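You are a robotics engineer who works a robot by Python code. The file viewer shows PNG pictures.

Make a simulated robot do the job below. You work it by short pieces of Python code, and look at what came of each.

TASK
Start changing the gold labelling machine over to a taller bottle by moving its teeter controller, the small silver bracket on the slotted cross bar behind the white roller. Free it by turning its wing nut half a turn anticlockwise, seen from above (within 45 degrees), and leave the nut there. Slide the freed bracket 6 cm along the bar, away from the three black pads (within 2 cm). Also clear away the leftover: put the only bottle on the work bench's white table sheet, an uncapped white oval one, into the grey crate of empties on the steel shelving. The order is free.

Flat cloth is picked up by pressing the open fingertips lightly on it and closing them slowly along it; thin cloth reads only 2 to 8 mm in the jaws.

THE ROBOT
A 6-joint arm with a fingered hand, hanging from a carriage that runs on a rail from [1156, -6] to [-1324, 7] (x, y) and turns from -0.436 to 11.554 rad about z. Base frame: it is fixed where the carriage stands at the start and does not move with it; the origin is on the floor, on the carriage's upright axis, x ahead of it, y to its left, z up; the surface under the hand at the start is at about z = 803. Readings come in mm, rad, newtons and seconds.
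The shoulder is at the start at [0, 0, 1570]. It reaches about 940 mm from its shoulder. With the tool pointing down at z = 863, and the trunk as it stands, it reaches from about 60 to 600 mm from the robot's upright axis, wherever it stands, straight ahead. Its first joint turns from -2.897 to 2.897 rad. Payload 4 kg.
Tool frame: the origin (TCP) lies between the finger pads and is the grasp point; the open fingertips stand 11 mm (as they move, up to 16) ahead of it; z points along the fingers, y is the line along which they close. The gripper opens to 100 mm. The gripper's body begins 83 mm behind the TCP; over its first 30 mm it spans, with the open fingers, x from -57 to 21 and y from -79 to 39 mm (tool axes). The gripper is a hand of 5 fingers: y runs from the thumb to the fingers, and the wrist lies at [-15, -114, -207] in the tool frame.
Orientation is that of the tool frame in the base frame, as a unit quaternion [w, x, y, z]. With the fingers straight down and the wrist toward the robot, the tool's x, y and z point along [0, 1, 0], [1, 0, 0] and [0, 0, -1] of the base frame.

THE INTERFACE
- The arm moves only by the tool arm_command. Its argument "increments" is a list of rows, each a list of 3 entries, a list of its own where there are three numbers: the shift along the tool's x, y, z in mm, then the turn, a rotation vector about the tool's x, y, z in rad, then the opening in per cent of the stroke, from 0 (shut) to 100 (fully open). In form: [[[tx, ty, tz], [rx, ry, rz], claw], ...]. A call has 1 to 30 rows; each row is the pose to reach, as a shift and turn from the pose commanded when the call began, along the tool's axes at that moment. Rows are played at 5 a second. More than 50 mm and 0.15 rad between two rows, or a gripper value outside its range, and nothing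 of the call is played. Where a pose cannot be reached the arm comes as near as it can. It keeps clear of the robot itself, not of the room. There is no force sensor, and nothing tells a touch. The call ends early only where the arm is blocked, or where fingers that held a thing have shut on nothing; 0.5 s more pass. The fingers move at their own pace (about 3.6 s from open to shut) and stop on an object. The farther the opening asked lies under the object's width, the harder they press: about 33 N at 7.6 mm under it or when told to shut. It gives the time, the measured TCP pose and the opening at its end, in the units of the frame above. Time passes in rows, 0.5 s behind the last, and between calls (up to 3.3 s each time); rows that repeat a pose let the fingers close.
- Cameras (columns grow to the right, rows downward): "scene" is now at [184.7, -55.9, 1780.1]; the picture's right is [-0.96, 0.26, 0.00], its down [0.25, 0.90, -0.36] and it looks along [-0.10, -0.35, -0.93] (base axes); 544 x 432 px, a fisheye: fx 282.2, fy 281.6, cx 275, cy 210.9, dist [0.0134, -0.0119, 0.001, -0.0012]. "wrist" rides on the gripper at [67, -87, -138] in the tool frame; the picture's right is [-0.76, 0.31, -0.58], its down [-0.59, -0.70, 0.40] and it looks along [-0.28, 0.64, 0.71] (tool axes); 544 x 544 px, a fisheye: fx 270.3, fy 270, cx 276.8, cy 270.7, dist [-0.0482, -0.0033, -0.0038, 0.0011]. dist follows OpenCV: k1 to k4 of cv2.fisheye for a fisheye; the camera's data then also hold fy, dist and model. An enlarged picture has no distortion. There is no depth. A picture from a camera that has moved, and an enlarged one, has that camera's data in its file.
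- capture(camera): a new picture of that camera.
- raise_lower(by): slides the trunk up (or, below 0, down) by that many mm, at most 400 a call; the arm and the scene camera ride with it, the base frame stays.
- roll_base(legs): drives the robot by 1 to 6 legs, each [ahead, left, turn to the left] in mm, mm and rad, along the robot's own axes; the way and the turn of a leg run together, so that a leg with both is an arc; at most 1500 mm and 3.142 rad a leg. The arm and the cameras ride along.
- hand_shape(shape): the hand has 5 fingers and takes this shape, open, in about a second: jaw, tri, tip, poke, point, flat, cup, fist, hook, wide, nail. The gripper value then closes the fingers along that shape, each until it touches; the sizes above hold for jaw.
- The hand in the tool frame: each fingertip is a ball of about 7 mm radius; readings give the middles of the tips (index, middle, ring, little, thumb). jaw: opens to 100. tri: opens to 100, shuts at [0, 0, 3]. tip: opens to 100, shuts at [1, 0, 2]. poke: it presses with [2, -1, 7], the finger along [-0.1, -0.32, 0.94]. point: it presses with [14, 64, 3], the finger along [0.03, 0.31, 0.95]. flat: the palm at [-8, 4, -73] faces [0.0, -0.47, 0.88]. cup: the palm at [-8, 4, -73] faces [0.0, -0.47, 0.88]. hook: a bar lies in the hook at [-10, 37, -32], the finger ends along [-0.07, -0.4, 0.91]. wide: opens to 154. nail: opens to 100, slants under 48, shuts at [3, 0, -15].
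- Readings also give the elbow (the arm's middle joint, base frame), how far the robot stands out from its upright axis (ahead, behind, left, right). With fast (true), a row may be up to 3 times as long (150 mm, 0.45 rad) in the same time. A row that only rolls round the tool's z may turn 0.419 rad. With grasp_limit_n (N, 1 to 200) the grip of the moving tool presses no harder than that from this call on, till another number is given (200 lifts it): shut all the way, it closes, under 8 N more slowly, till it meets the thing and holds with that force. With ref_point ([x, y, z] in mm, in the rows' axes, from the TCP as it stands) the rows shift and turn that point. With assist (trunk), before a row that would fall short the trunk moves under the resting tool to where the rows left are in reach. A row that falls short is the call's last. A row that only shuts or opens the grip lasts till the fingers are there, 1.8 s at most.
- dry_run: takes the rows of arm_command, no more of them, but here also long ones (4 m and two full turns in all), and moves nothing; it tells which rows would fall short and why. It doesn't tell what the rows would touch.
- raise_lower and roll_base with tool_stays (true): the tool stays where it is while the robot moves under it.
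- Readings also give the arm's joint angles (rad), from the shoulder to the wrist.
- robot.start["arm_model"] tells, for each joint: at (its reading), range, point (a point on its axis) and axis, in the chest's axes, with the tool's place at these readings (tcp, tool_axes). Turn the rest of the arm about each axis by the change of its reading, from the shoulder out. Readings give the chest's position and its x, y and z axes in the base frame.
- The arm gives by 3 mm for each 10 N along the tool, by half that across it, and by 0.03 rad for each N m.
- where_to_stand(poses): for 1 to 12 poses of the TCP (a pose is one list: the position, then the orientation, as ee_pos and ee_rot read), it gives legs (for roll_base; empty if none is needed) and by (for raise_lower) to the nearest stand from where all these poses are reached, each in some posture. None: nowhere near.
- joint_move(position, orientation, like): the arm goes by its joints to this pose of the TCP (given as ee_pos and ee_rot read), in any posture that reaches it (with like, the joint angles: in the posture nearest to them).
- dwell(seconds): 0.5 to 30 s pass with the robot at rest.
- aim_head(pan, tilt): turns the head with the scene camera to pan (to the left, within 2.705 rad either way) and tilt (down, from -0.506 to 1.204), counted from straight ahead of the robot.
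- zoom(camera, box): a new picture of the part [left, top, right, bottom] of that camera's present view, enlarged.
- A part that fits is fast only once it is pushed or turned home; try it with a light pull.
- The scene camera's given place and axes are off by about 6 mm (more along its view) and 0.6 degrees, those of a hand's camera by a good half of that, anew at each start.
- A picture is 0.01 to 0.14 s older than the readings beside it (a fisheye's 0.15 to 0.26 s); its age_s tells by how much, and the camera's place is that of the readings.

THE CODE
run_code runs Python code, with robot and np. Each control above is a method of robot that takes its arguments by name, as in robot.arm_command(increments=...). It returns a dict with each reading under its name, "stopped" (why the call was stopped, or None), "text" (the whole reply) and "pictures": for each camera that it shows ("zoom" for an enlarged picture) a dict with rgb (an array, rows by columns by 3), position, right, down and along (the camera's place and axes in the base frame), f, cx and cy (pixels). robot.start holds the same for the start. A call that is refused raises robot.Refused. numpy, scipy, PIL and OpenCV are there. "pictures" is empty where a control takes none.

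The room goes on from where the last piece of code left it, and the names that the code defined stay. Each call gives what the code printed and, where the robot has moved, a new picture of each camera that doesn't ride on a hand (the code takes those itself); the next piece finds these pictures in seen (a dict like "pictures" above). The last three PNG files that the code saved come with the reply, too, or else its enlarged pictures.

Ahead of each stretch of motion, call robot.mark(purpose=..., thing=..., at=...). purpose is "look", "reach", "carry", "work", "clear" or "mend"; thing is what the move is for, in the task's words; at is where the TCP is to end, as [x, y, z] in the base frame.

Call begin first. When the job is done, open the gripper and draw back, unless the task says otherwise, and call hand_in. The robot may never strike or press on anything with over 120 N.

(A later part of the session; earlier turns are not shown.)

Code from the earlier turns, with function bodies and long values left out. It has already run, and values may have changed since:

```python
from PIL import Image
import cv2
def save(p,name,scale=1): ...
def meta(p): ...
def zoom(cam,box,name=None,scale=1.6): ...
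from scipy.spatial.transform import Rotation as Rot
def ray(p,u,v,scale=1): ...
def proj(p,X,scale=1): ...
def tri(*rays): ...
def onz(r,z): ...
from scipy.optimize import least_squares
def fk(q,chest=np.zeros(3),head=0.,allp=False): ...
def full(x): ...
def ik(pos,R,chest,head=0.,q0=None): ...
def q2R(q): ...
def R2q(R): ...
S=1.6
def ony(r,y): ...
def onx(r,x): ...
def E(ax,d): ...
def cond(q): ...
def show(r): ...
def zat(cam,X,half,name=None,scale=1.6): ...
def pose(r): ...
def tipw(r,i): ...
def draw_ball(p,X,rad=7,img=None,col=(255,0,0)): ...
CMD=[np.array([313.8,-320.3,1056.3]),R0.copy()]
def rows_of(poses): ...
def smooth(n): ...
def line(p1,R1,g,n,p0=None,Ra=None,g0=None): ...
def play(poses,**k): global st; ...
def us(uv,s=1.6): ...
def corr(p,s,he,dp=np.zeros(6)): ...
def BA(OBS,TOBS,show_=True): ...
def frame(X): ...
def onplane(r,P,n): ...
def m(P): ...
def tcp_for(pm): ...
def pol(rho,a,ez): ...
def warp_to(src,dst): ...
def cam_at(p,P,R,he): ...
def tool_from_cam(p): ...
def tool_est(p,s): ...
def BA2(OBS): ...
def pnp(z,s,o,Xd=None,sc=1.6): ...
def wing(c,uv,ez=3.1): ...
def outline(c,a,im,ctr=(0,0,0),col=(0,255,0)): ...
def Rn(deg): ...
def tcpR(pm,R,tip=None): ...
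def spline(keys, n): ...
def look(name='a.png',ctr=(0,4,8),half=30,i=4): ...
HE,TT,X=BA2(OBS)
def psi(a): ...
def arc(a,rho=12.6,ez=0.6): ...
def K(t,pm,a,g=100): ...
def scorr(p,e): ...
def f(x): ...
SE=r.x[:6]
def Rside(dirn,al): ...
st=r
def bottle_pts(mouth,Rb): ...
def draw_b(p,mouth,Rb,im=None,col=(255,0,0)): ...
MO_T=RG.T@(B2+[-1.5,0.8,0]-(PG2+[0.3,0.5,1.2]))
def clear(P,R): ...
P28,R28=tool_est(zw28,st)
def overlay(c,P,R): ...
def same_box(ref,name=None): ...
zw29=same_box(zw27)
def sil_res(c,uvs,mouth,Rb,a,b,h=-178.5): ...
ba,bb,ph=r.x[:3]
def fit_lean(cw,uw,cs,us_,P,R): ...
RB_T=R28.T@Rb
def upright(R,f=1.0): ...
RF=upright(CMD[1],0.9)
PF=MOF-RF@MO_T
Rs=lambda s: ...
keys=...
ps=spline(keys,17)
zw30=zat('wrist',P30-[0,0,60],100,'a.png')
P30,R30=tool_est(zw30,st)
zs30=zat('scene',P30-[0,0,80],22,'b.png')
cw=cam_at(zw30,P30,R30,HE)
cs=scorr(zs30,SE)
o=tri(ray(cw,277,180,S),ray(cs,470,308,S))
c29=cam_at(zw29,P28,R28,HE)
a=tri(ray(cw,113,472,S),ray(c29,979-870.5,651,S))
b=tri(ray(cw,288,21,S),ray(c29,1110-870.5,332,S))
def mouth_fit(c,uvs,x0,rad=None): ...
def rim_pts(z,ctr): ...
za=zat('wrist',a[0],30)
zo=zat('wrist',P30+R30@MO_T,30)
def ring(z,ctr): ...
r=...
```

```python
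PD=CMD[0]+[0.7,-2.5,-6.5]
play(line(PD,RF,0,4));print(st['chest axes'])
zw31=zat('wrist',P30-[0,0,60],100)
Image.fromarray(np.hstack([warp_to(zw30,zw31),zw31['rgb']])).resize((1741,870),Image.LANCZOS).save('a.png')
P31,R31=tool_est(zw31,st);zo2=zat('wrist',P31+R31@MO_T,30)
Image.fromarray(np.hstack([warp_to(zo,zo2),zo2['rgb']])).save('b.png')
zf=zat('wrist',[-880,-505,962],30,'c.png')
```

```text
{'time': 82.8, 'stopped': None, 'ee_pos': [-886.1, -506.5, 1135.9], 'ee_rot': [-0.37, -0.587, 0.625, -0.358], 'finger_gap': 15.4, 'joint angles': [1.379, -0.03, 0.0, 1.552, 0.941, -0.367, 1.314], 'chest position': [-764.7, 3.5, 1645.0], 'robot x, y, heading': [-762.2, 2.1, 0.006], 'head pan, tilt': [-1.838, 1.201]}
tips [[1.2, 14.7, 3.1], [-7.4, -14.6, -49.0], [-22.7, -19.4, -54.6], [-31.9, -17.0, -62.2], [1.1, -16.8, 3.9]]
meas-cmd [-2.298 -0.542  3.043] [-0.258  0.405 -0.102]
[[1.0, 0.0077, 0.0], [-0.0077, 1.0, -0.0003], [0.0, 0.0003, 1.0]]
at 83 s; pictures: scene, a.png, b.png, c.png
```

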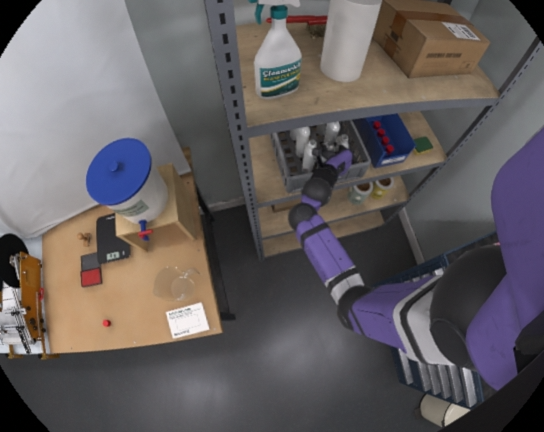

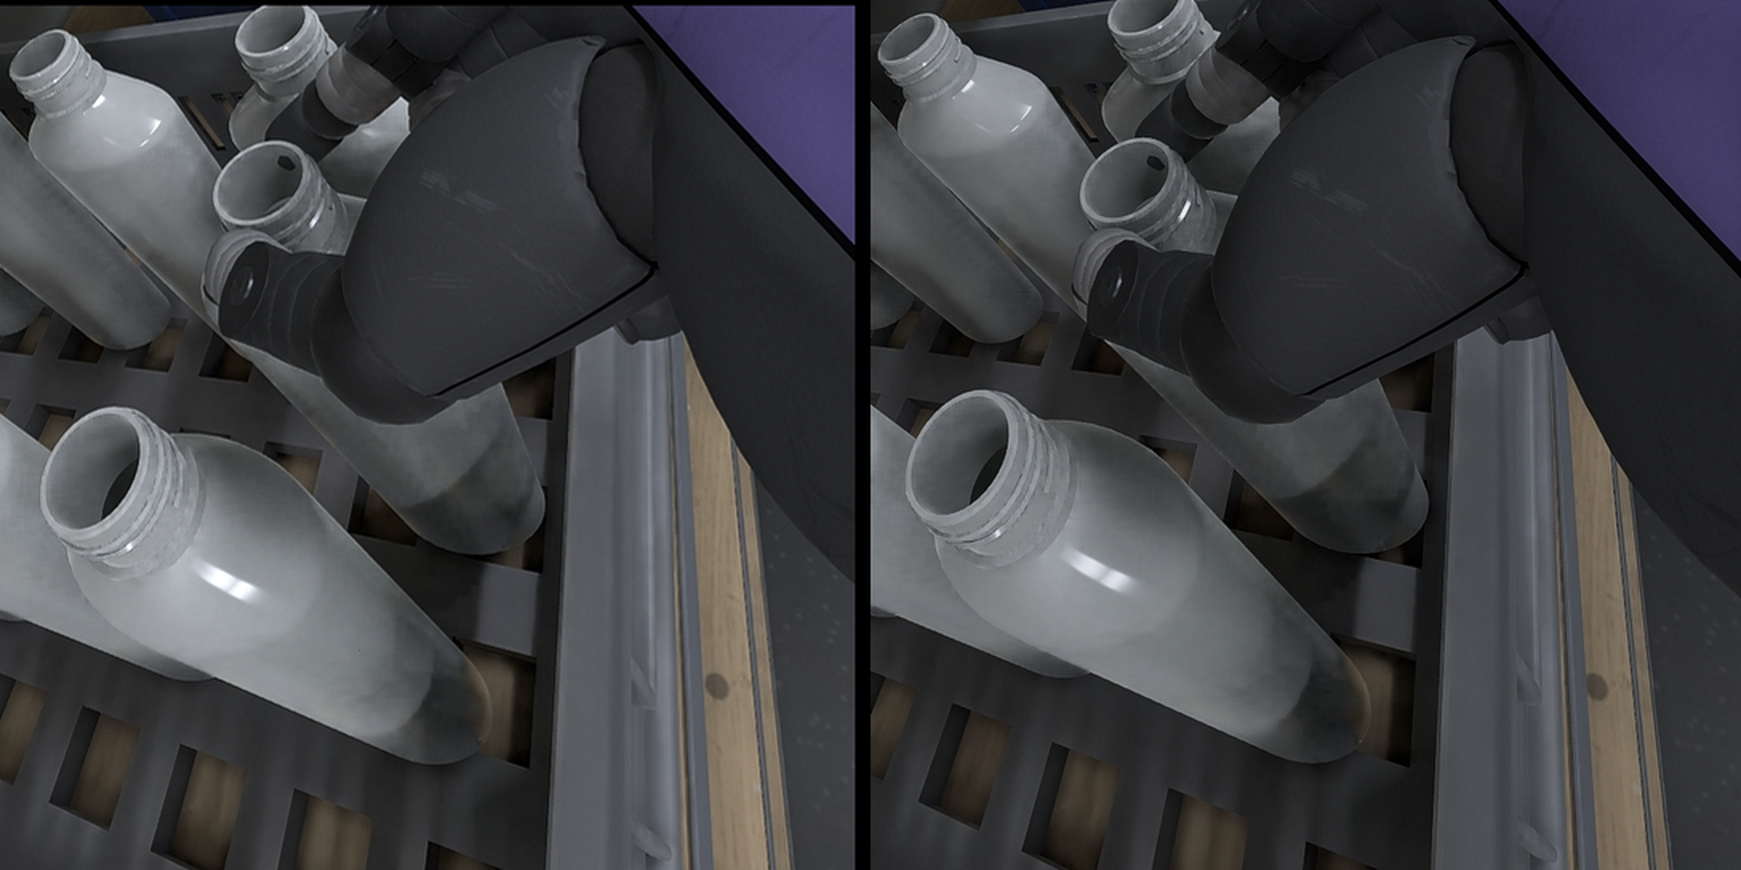

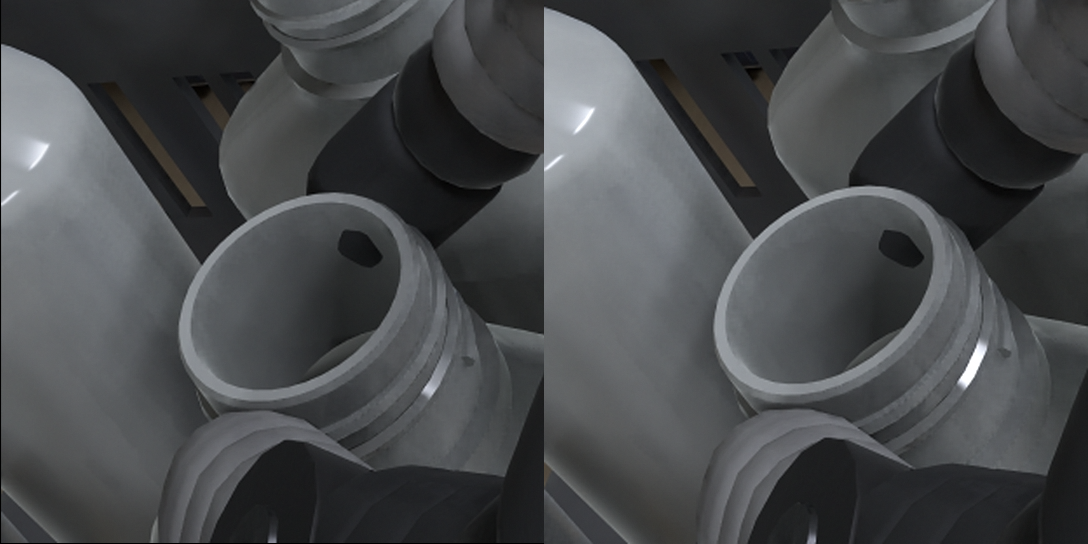

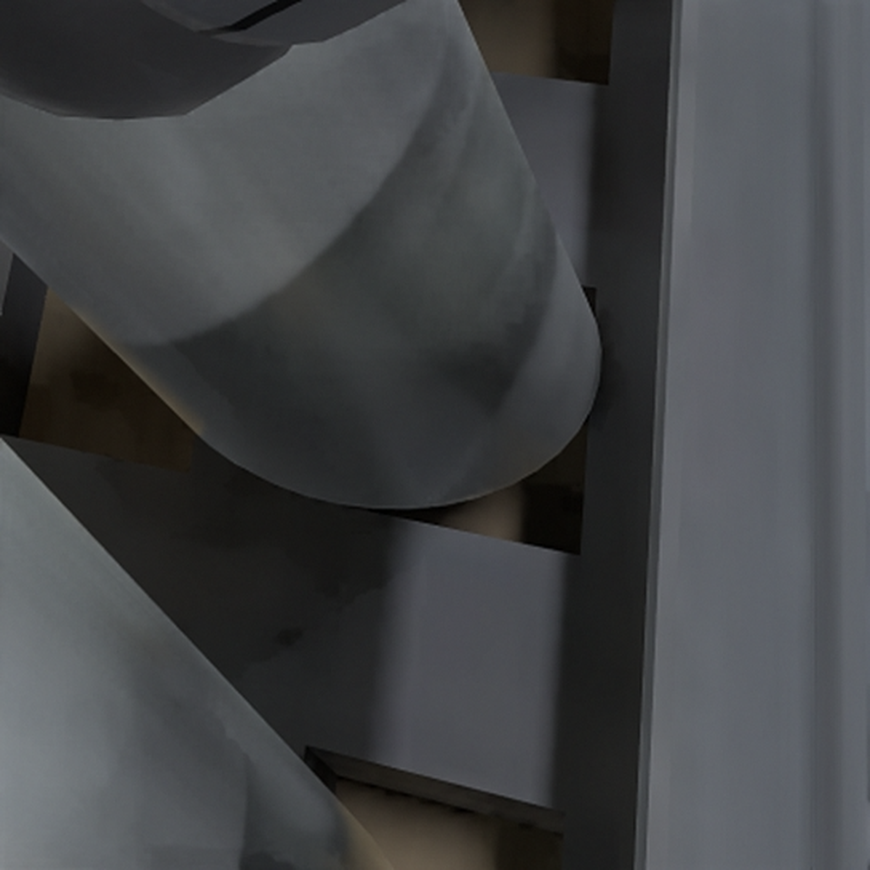

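```python
POUT=np.array([-875,-340,1200.])
robot.mark(purpose='clear',thing='white oval bottle',at=POUT.tolist())
PD2=CMD[0]+[1.0,0,1.0]
play([(PD2,RF,24),(PD2,RF,36)])
zw32=zat('wrist',P30-[0,0,60],100,'a.png');zs32=zat('scene',P30-[0,0,80],22,'b.png')
```

```text
{'time': 84.4, 'stopped': None, 'ee_pos': [-884.3, -504.8, 1134.2], 'ee_rot': [-0.367, -0.588, 0.626, -0.357], 'finger_gap': 33.0, 'joint angles': [1.372, -0.03, 0.0, 1.55, 0.948, -0.368, 1.314], 'chest position': [-764.6, 3.7, 1645.0], 'robot x, y, heading': [-762.2, 2.1, 0.006], 'head pan, tilt': [-1.838, 1.201]}
tips [[0.8, 25.1, 3.3], [-9.0, -12.4, -33.6], [-24.4, -17.3, -41.6], [-33.2, -16.4, -50.1], [-0.5, -26.0, 3.0]]
meas-cmd [-1.498  1.158  0.343] [ 0.099  0.256 -0.016]
at 84 s; pictures: scene, a.png, b.png
```

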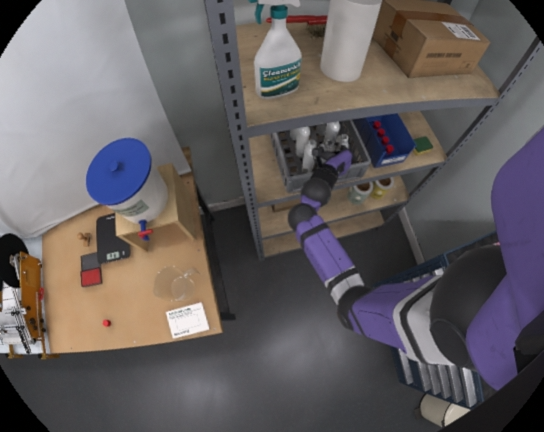

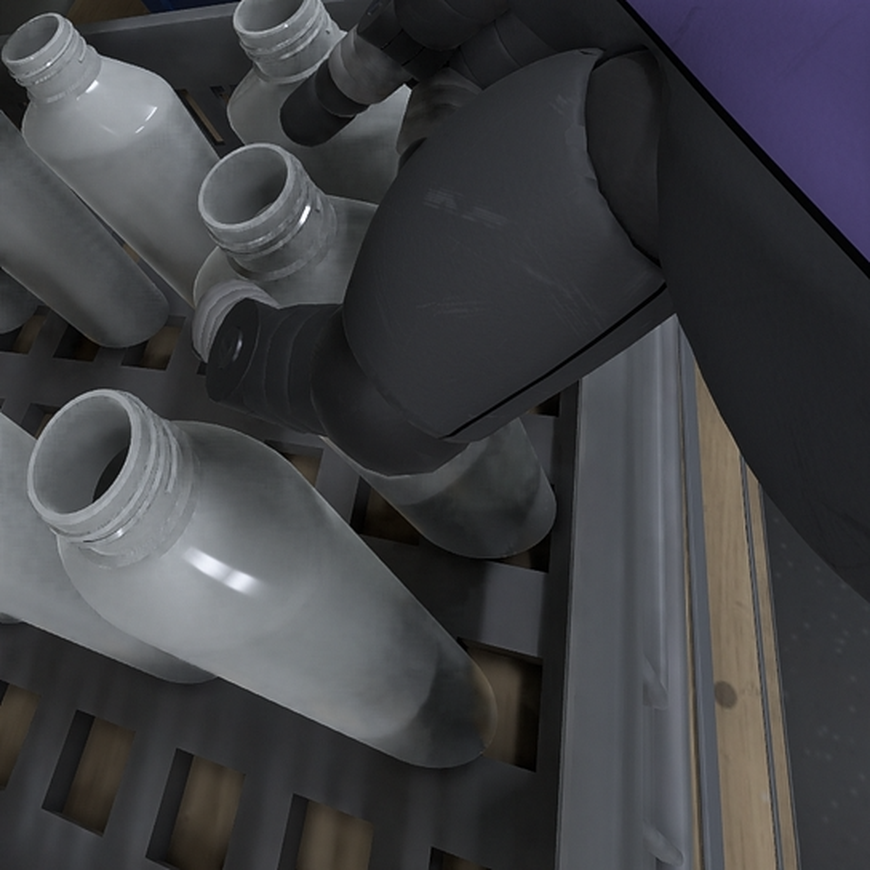

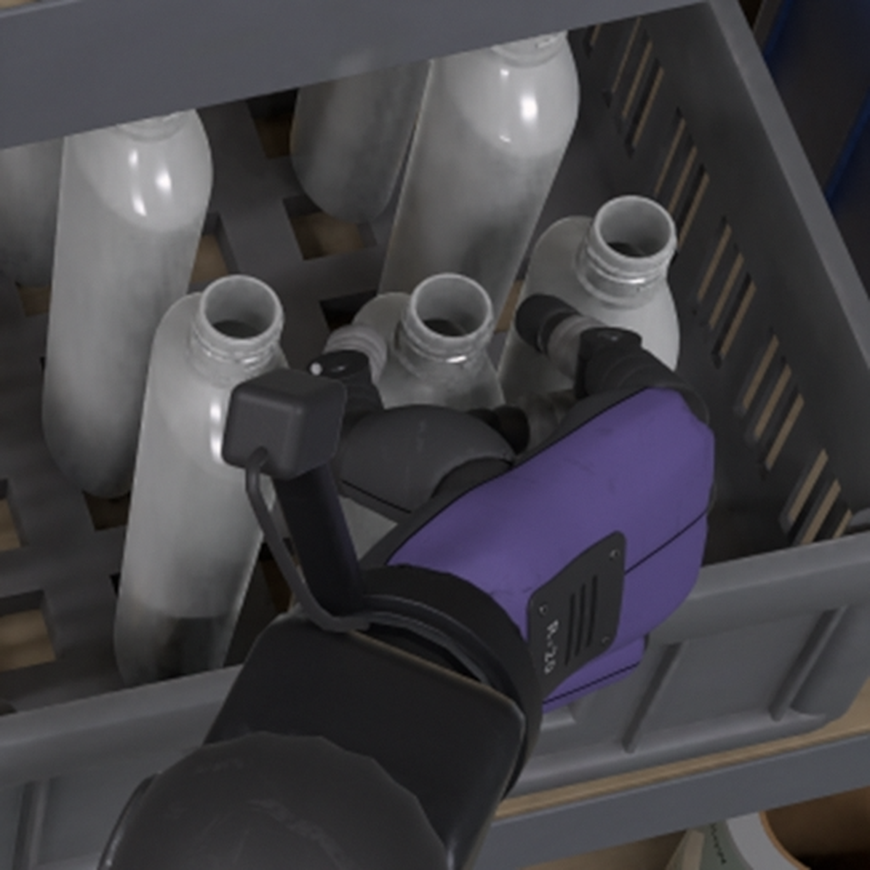

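```python
POUT=np.array([-872,-345,1195.])
keys=[(0,CMD[0],RF,36),(2,CMD[0]-RF@[0,0,14],RF,36),(5,CMD[0]-RF@[0,0,65],RF,45),(10,POUT-[0,14,2],RF,90),(12,POUT,RF,100)]
play(spline(keys,12))
zs33=zat('scene',[-880,-520,1060],40,'a.png');zw33=zat('wrist',[-880,-560,1070],90,'b.png')
zm33=zat('scene',[640,-190,930],16,'c.png')
```

```text
{'time': 87.3, 'stopped': None, 'ee_pos': [-874.7, -344.6, 1195.5], 'ee_rot': [-0.367, -0.588, 0.626, -0.358], 'finger_gap': 99.5, 'joint angles': [1.021, -0.433, 0.0, 2.105, 1.358, -0.421, 1.162], 'chest position': [-764.6, 3.7, 1645.0], 'robot x, y, heading': [-762.2, 2.1, 0.006], 'head pan, tilt': [-1.838, 1.201]}
tips [[0.3, 55.2, -0.6], [-8.9, -12.0, -32.0], [-24.4, -17.3, -41.6], [-33.3, -15.7, -48.6], [-0.6, -58.2, 3.6]]
meas-cmd [-2.7  0.4  0.5] [0.027 0.189 0.026]
at 87 s; pictures: scene, a.png, b.png, c.png
```

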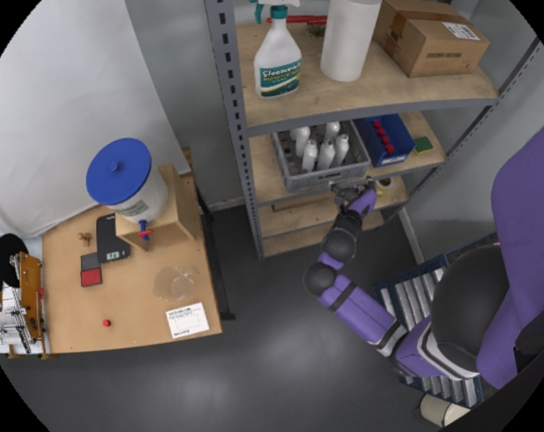

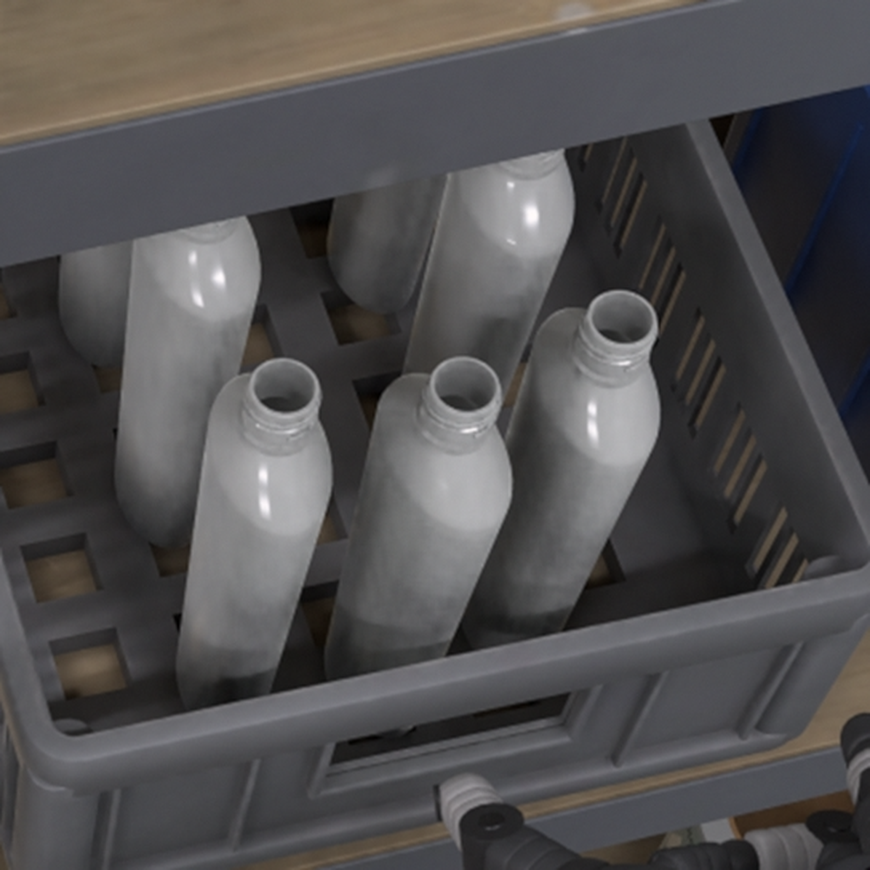

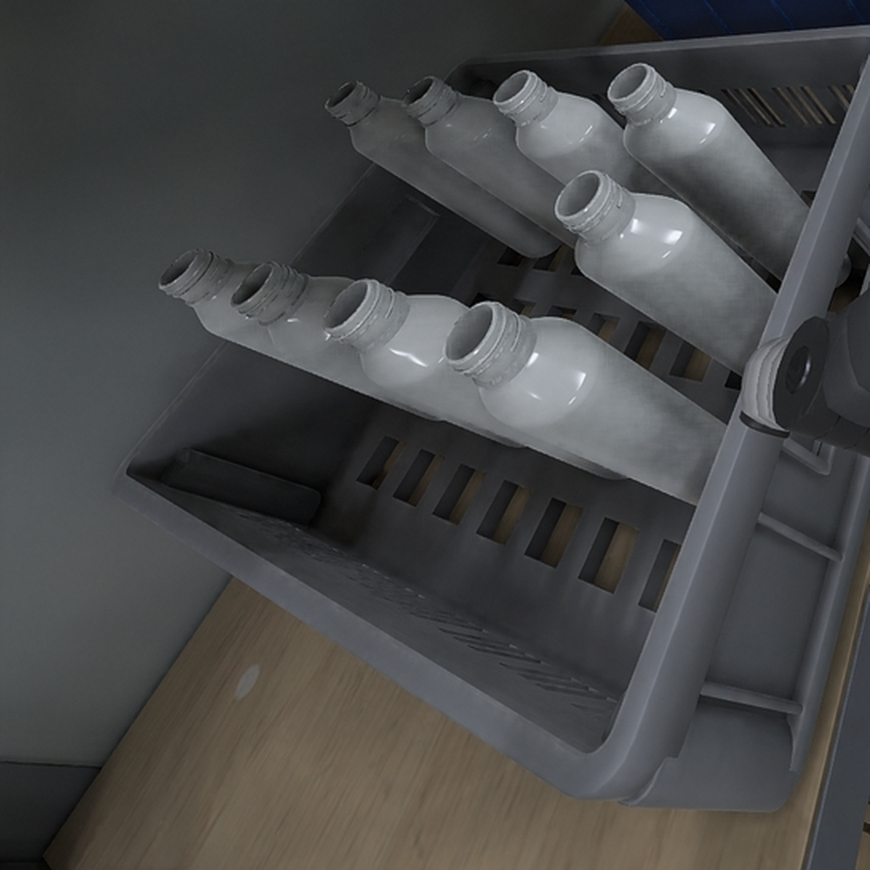

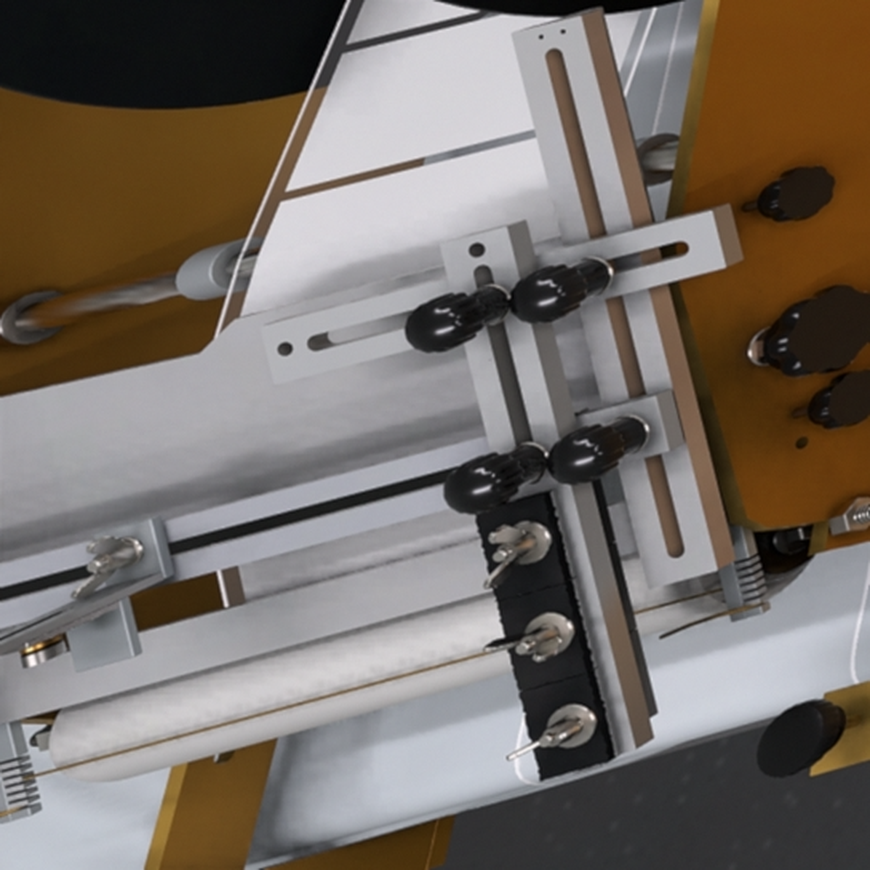

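Request:
hand_in()

```text
Handed in.
```

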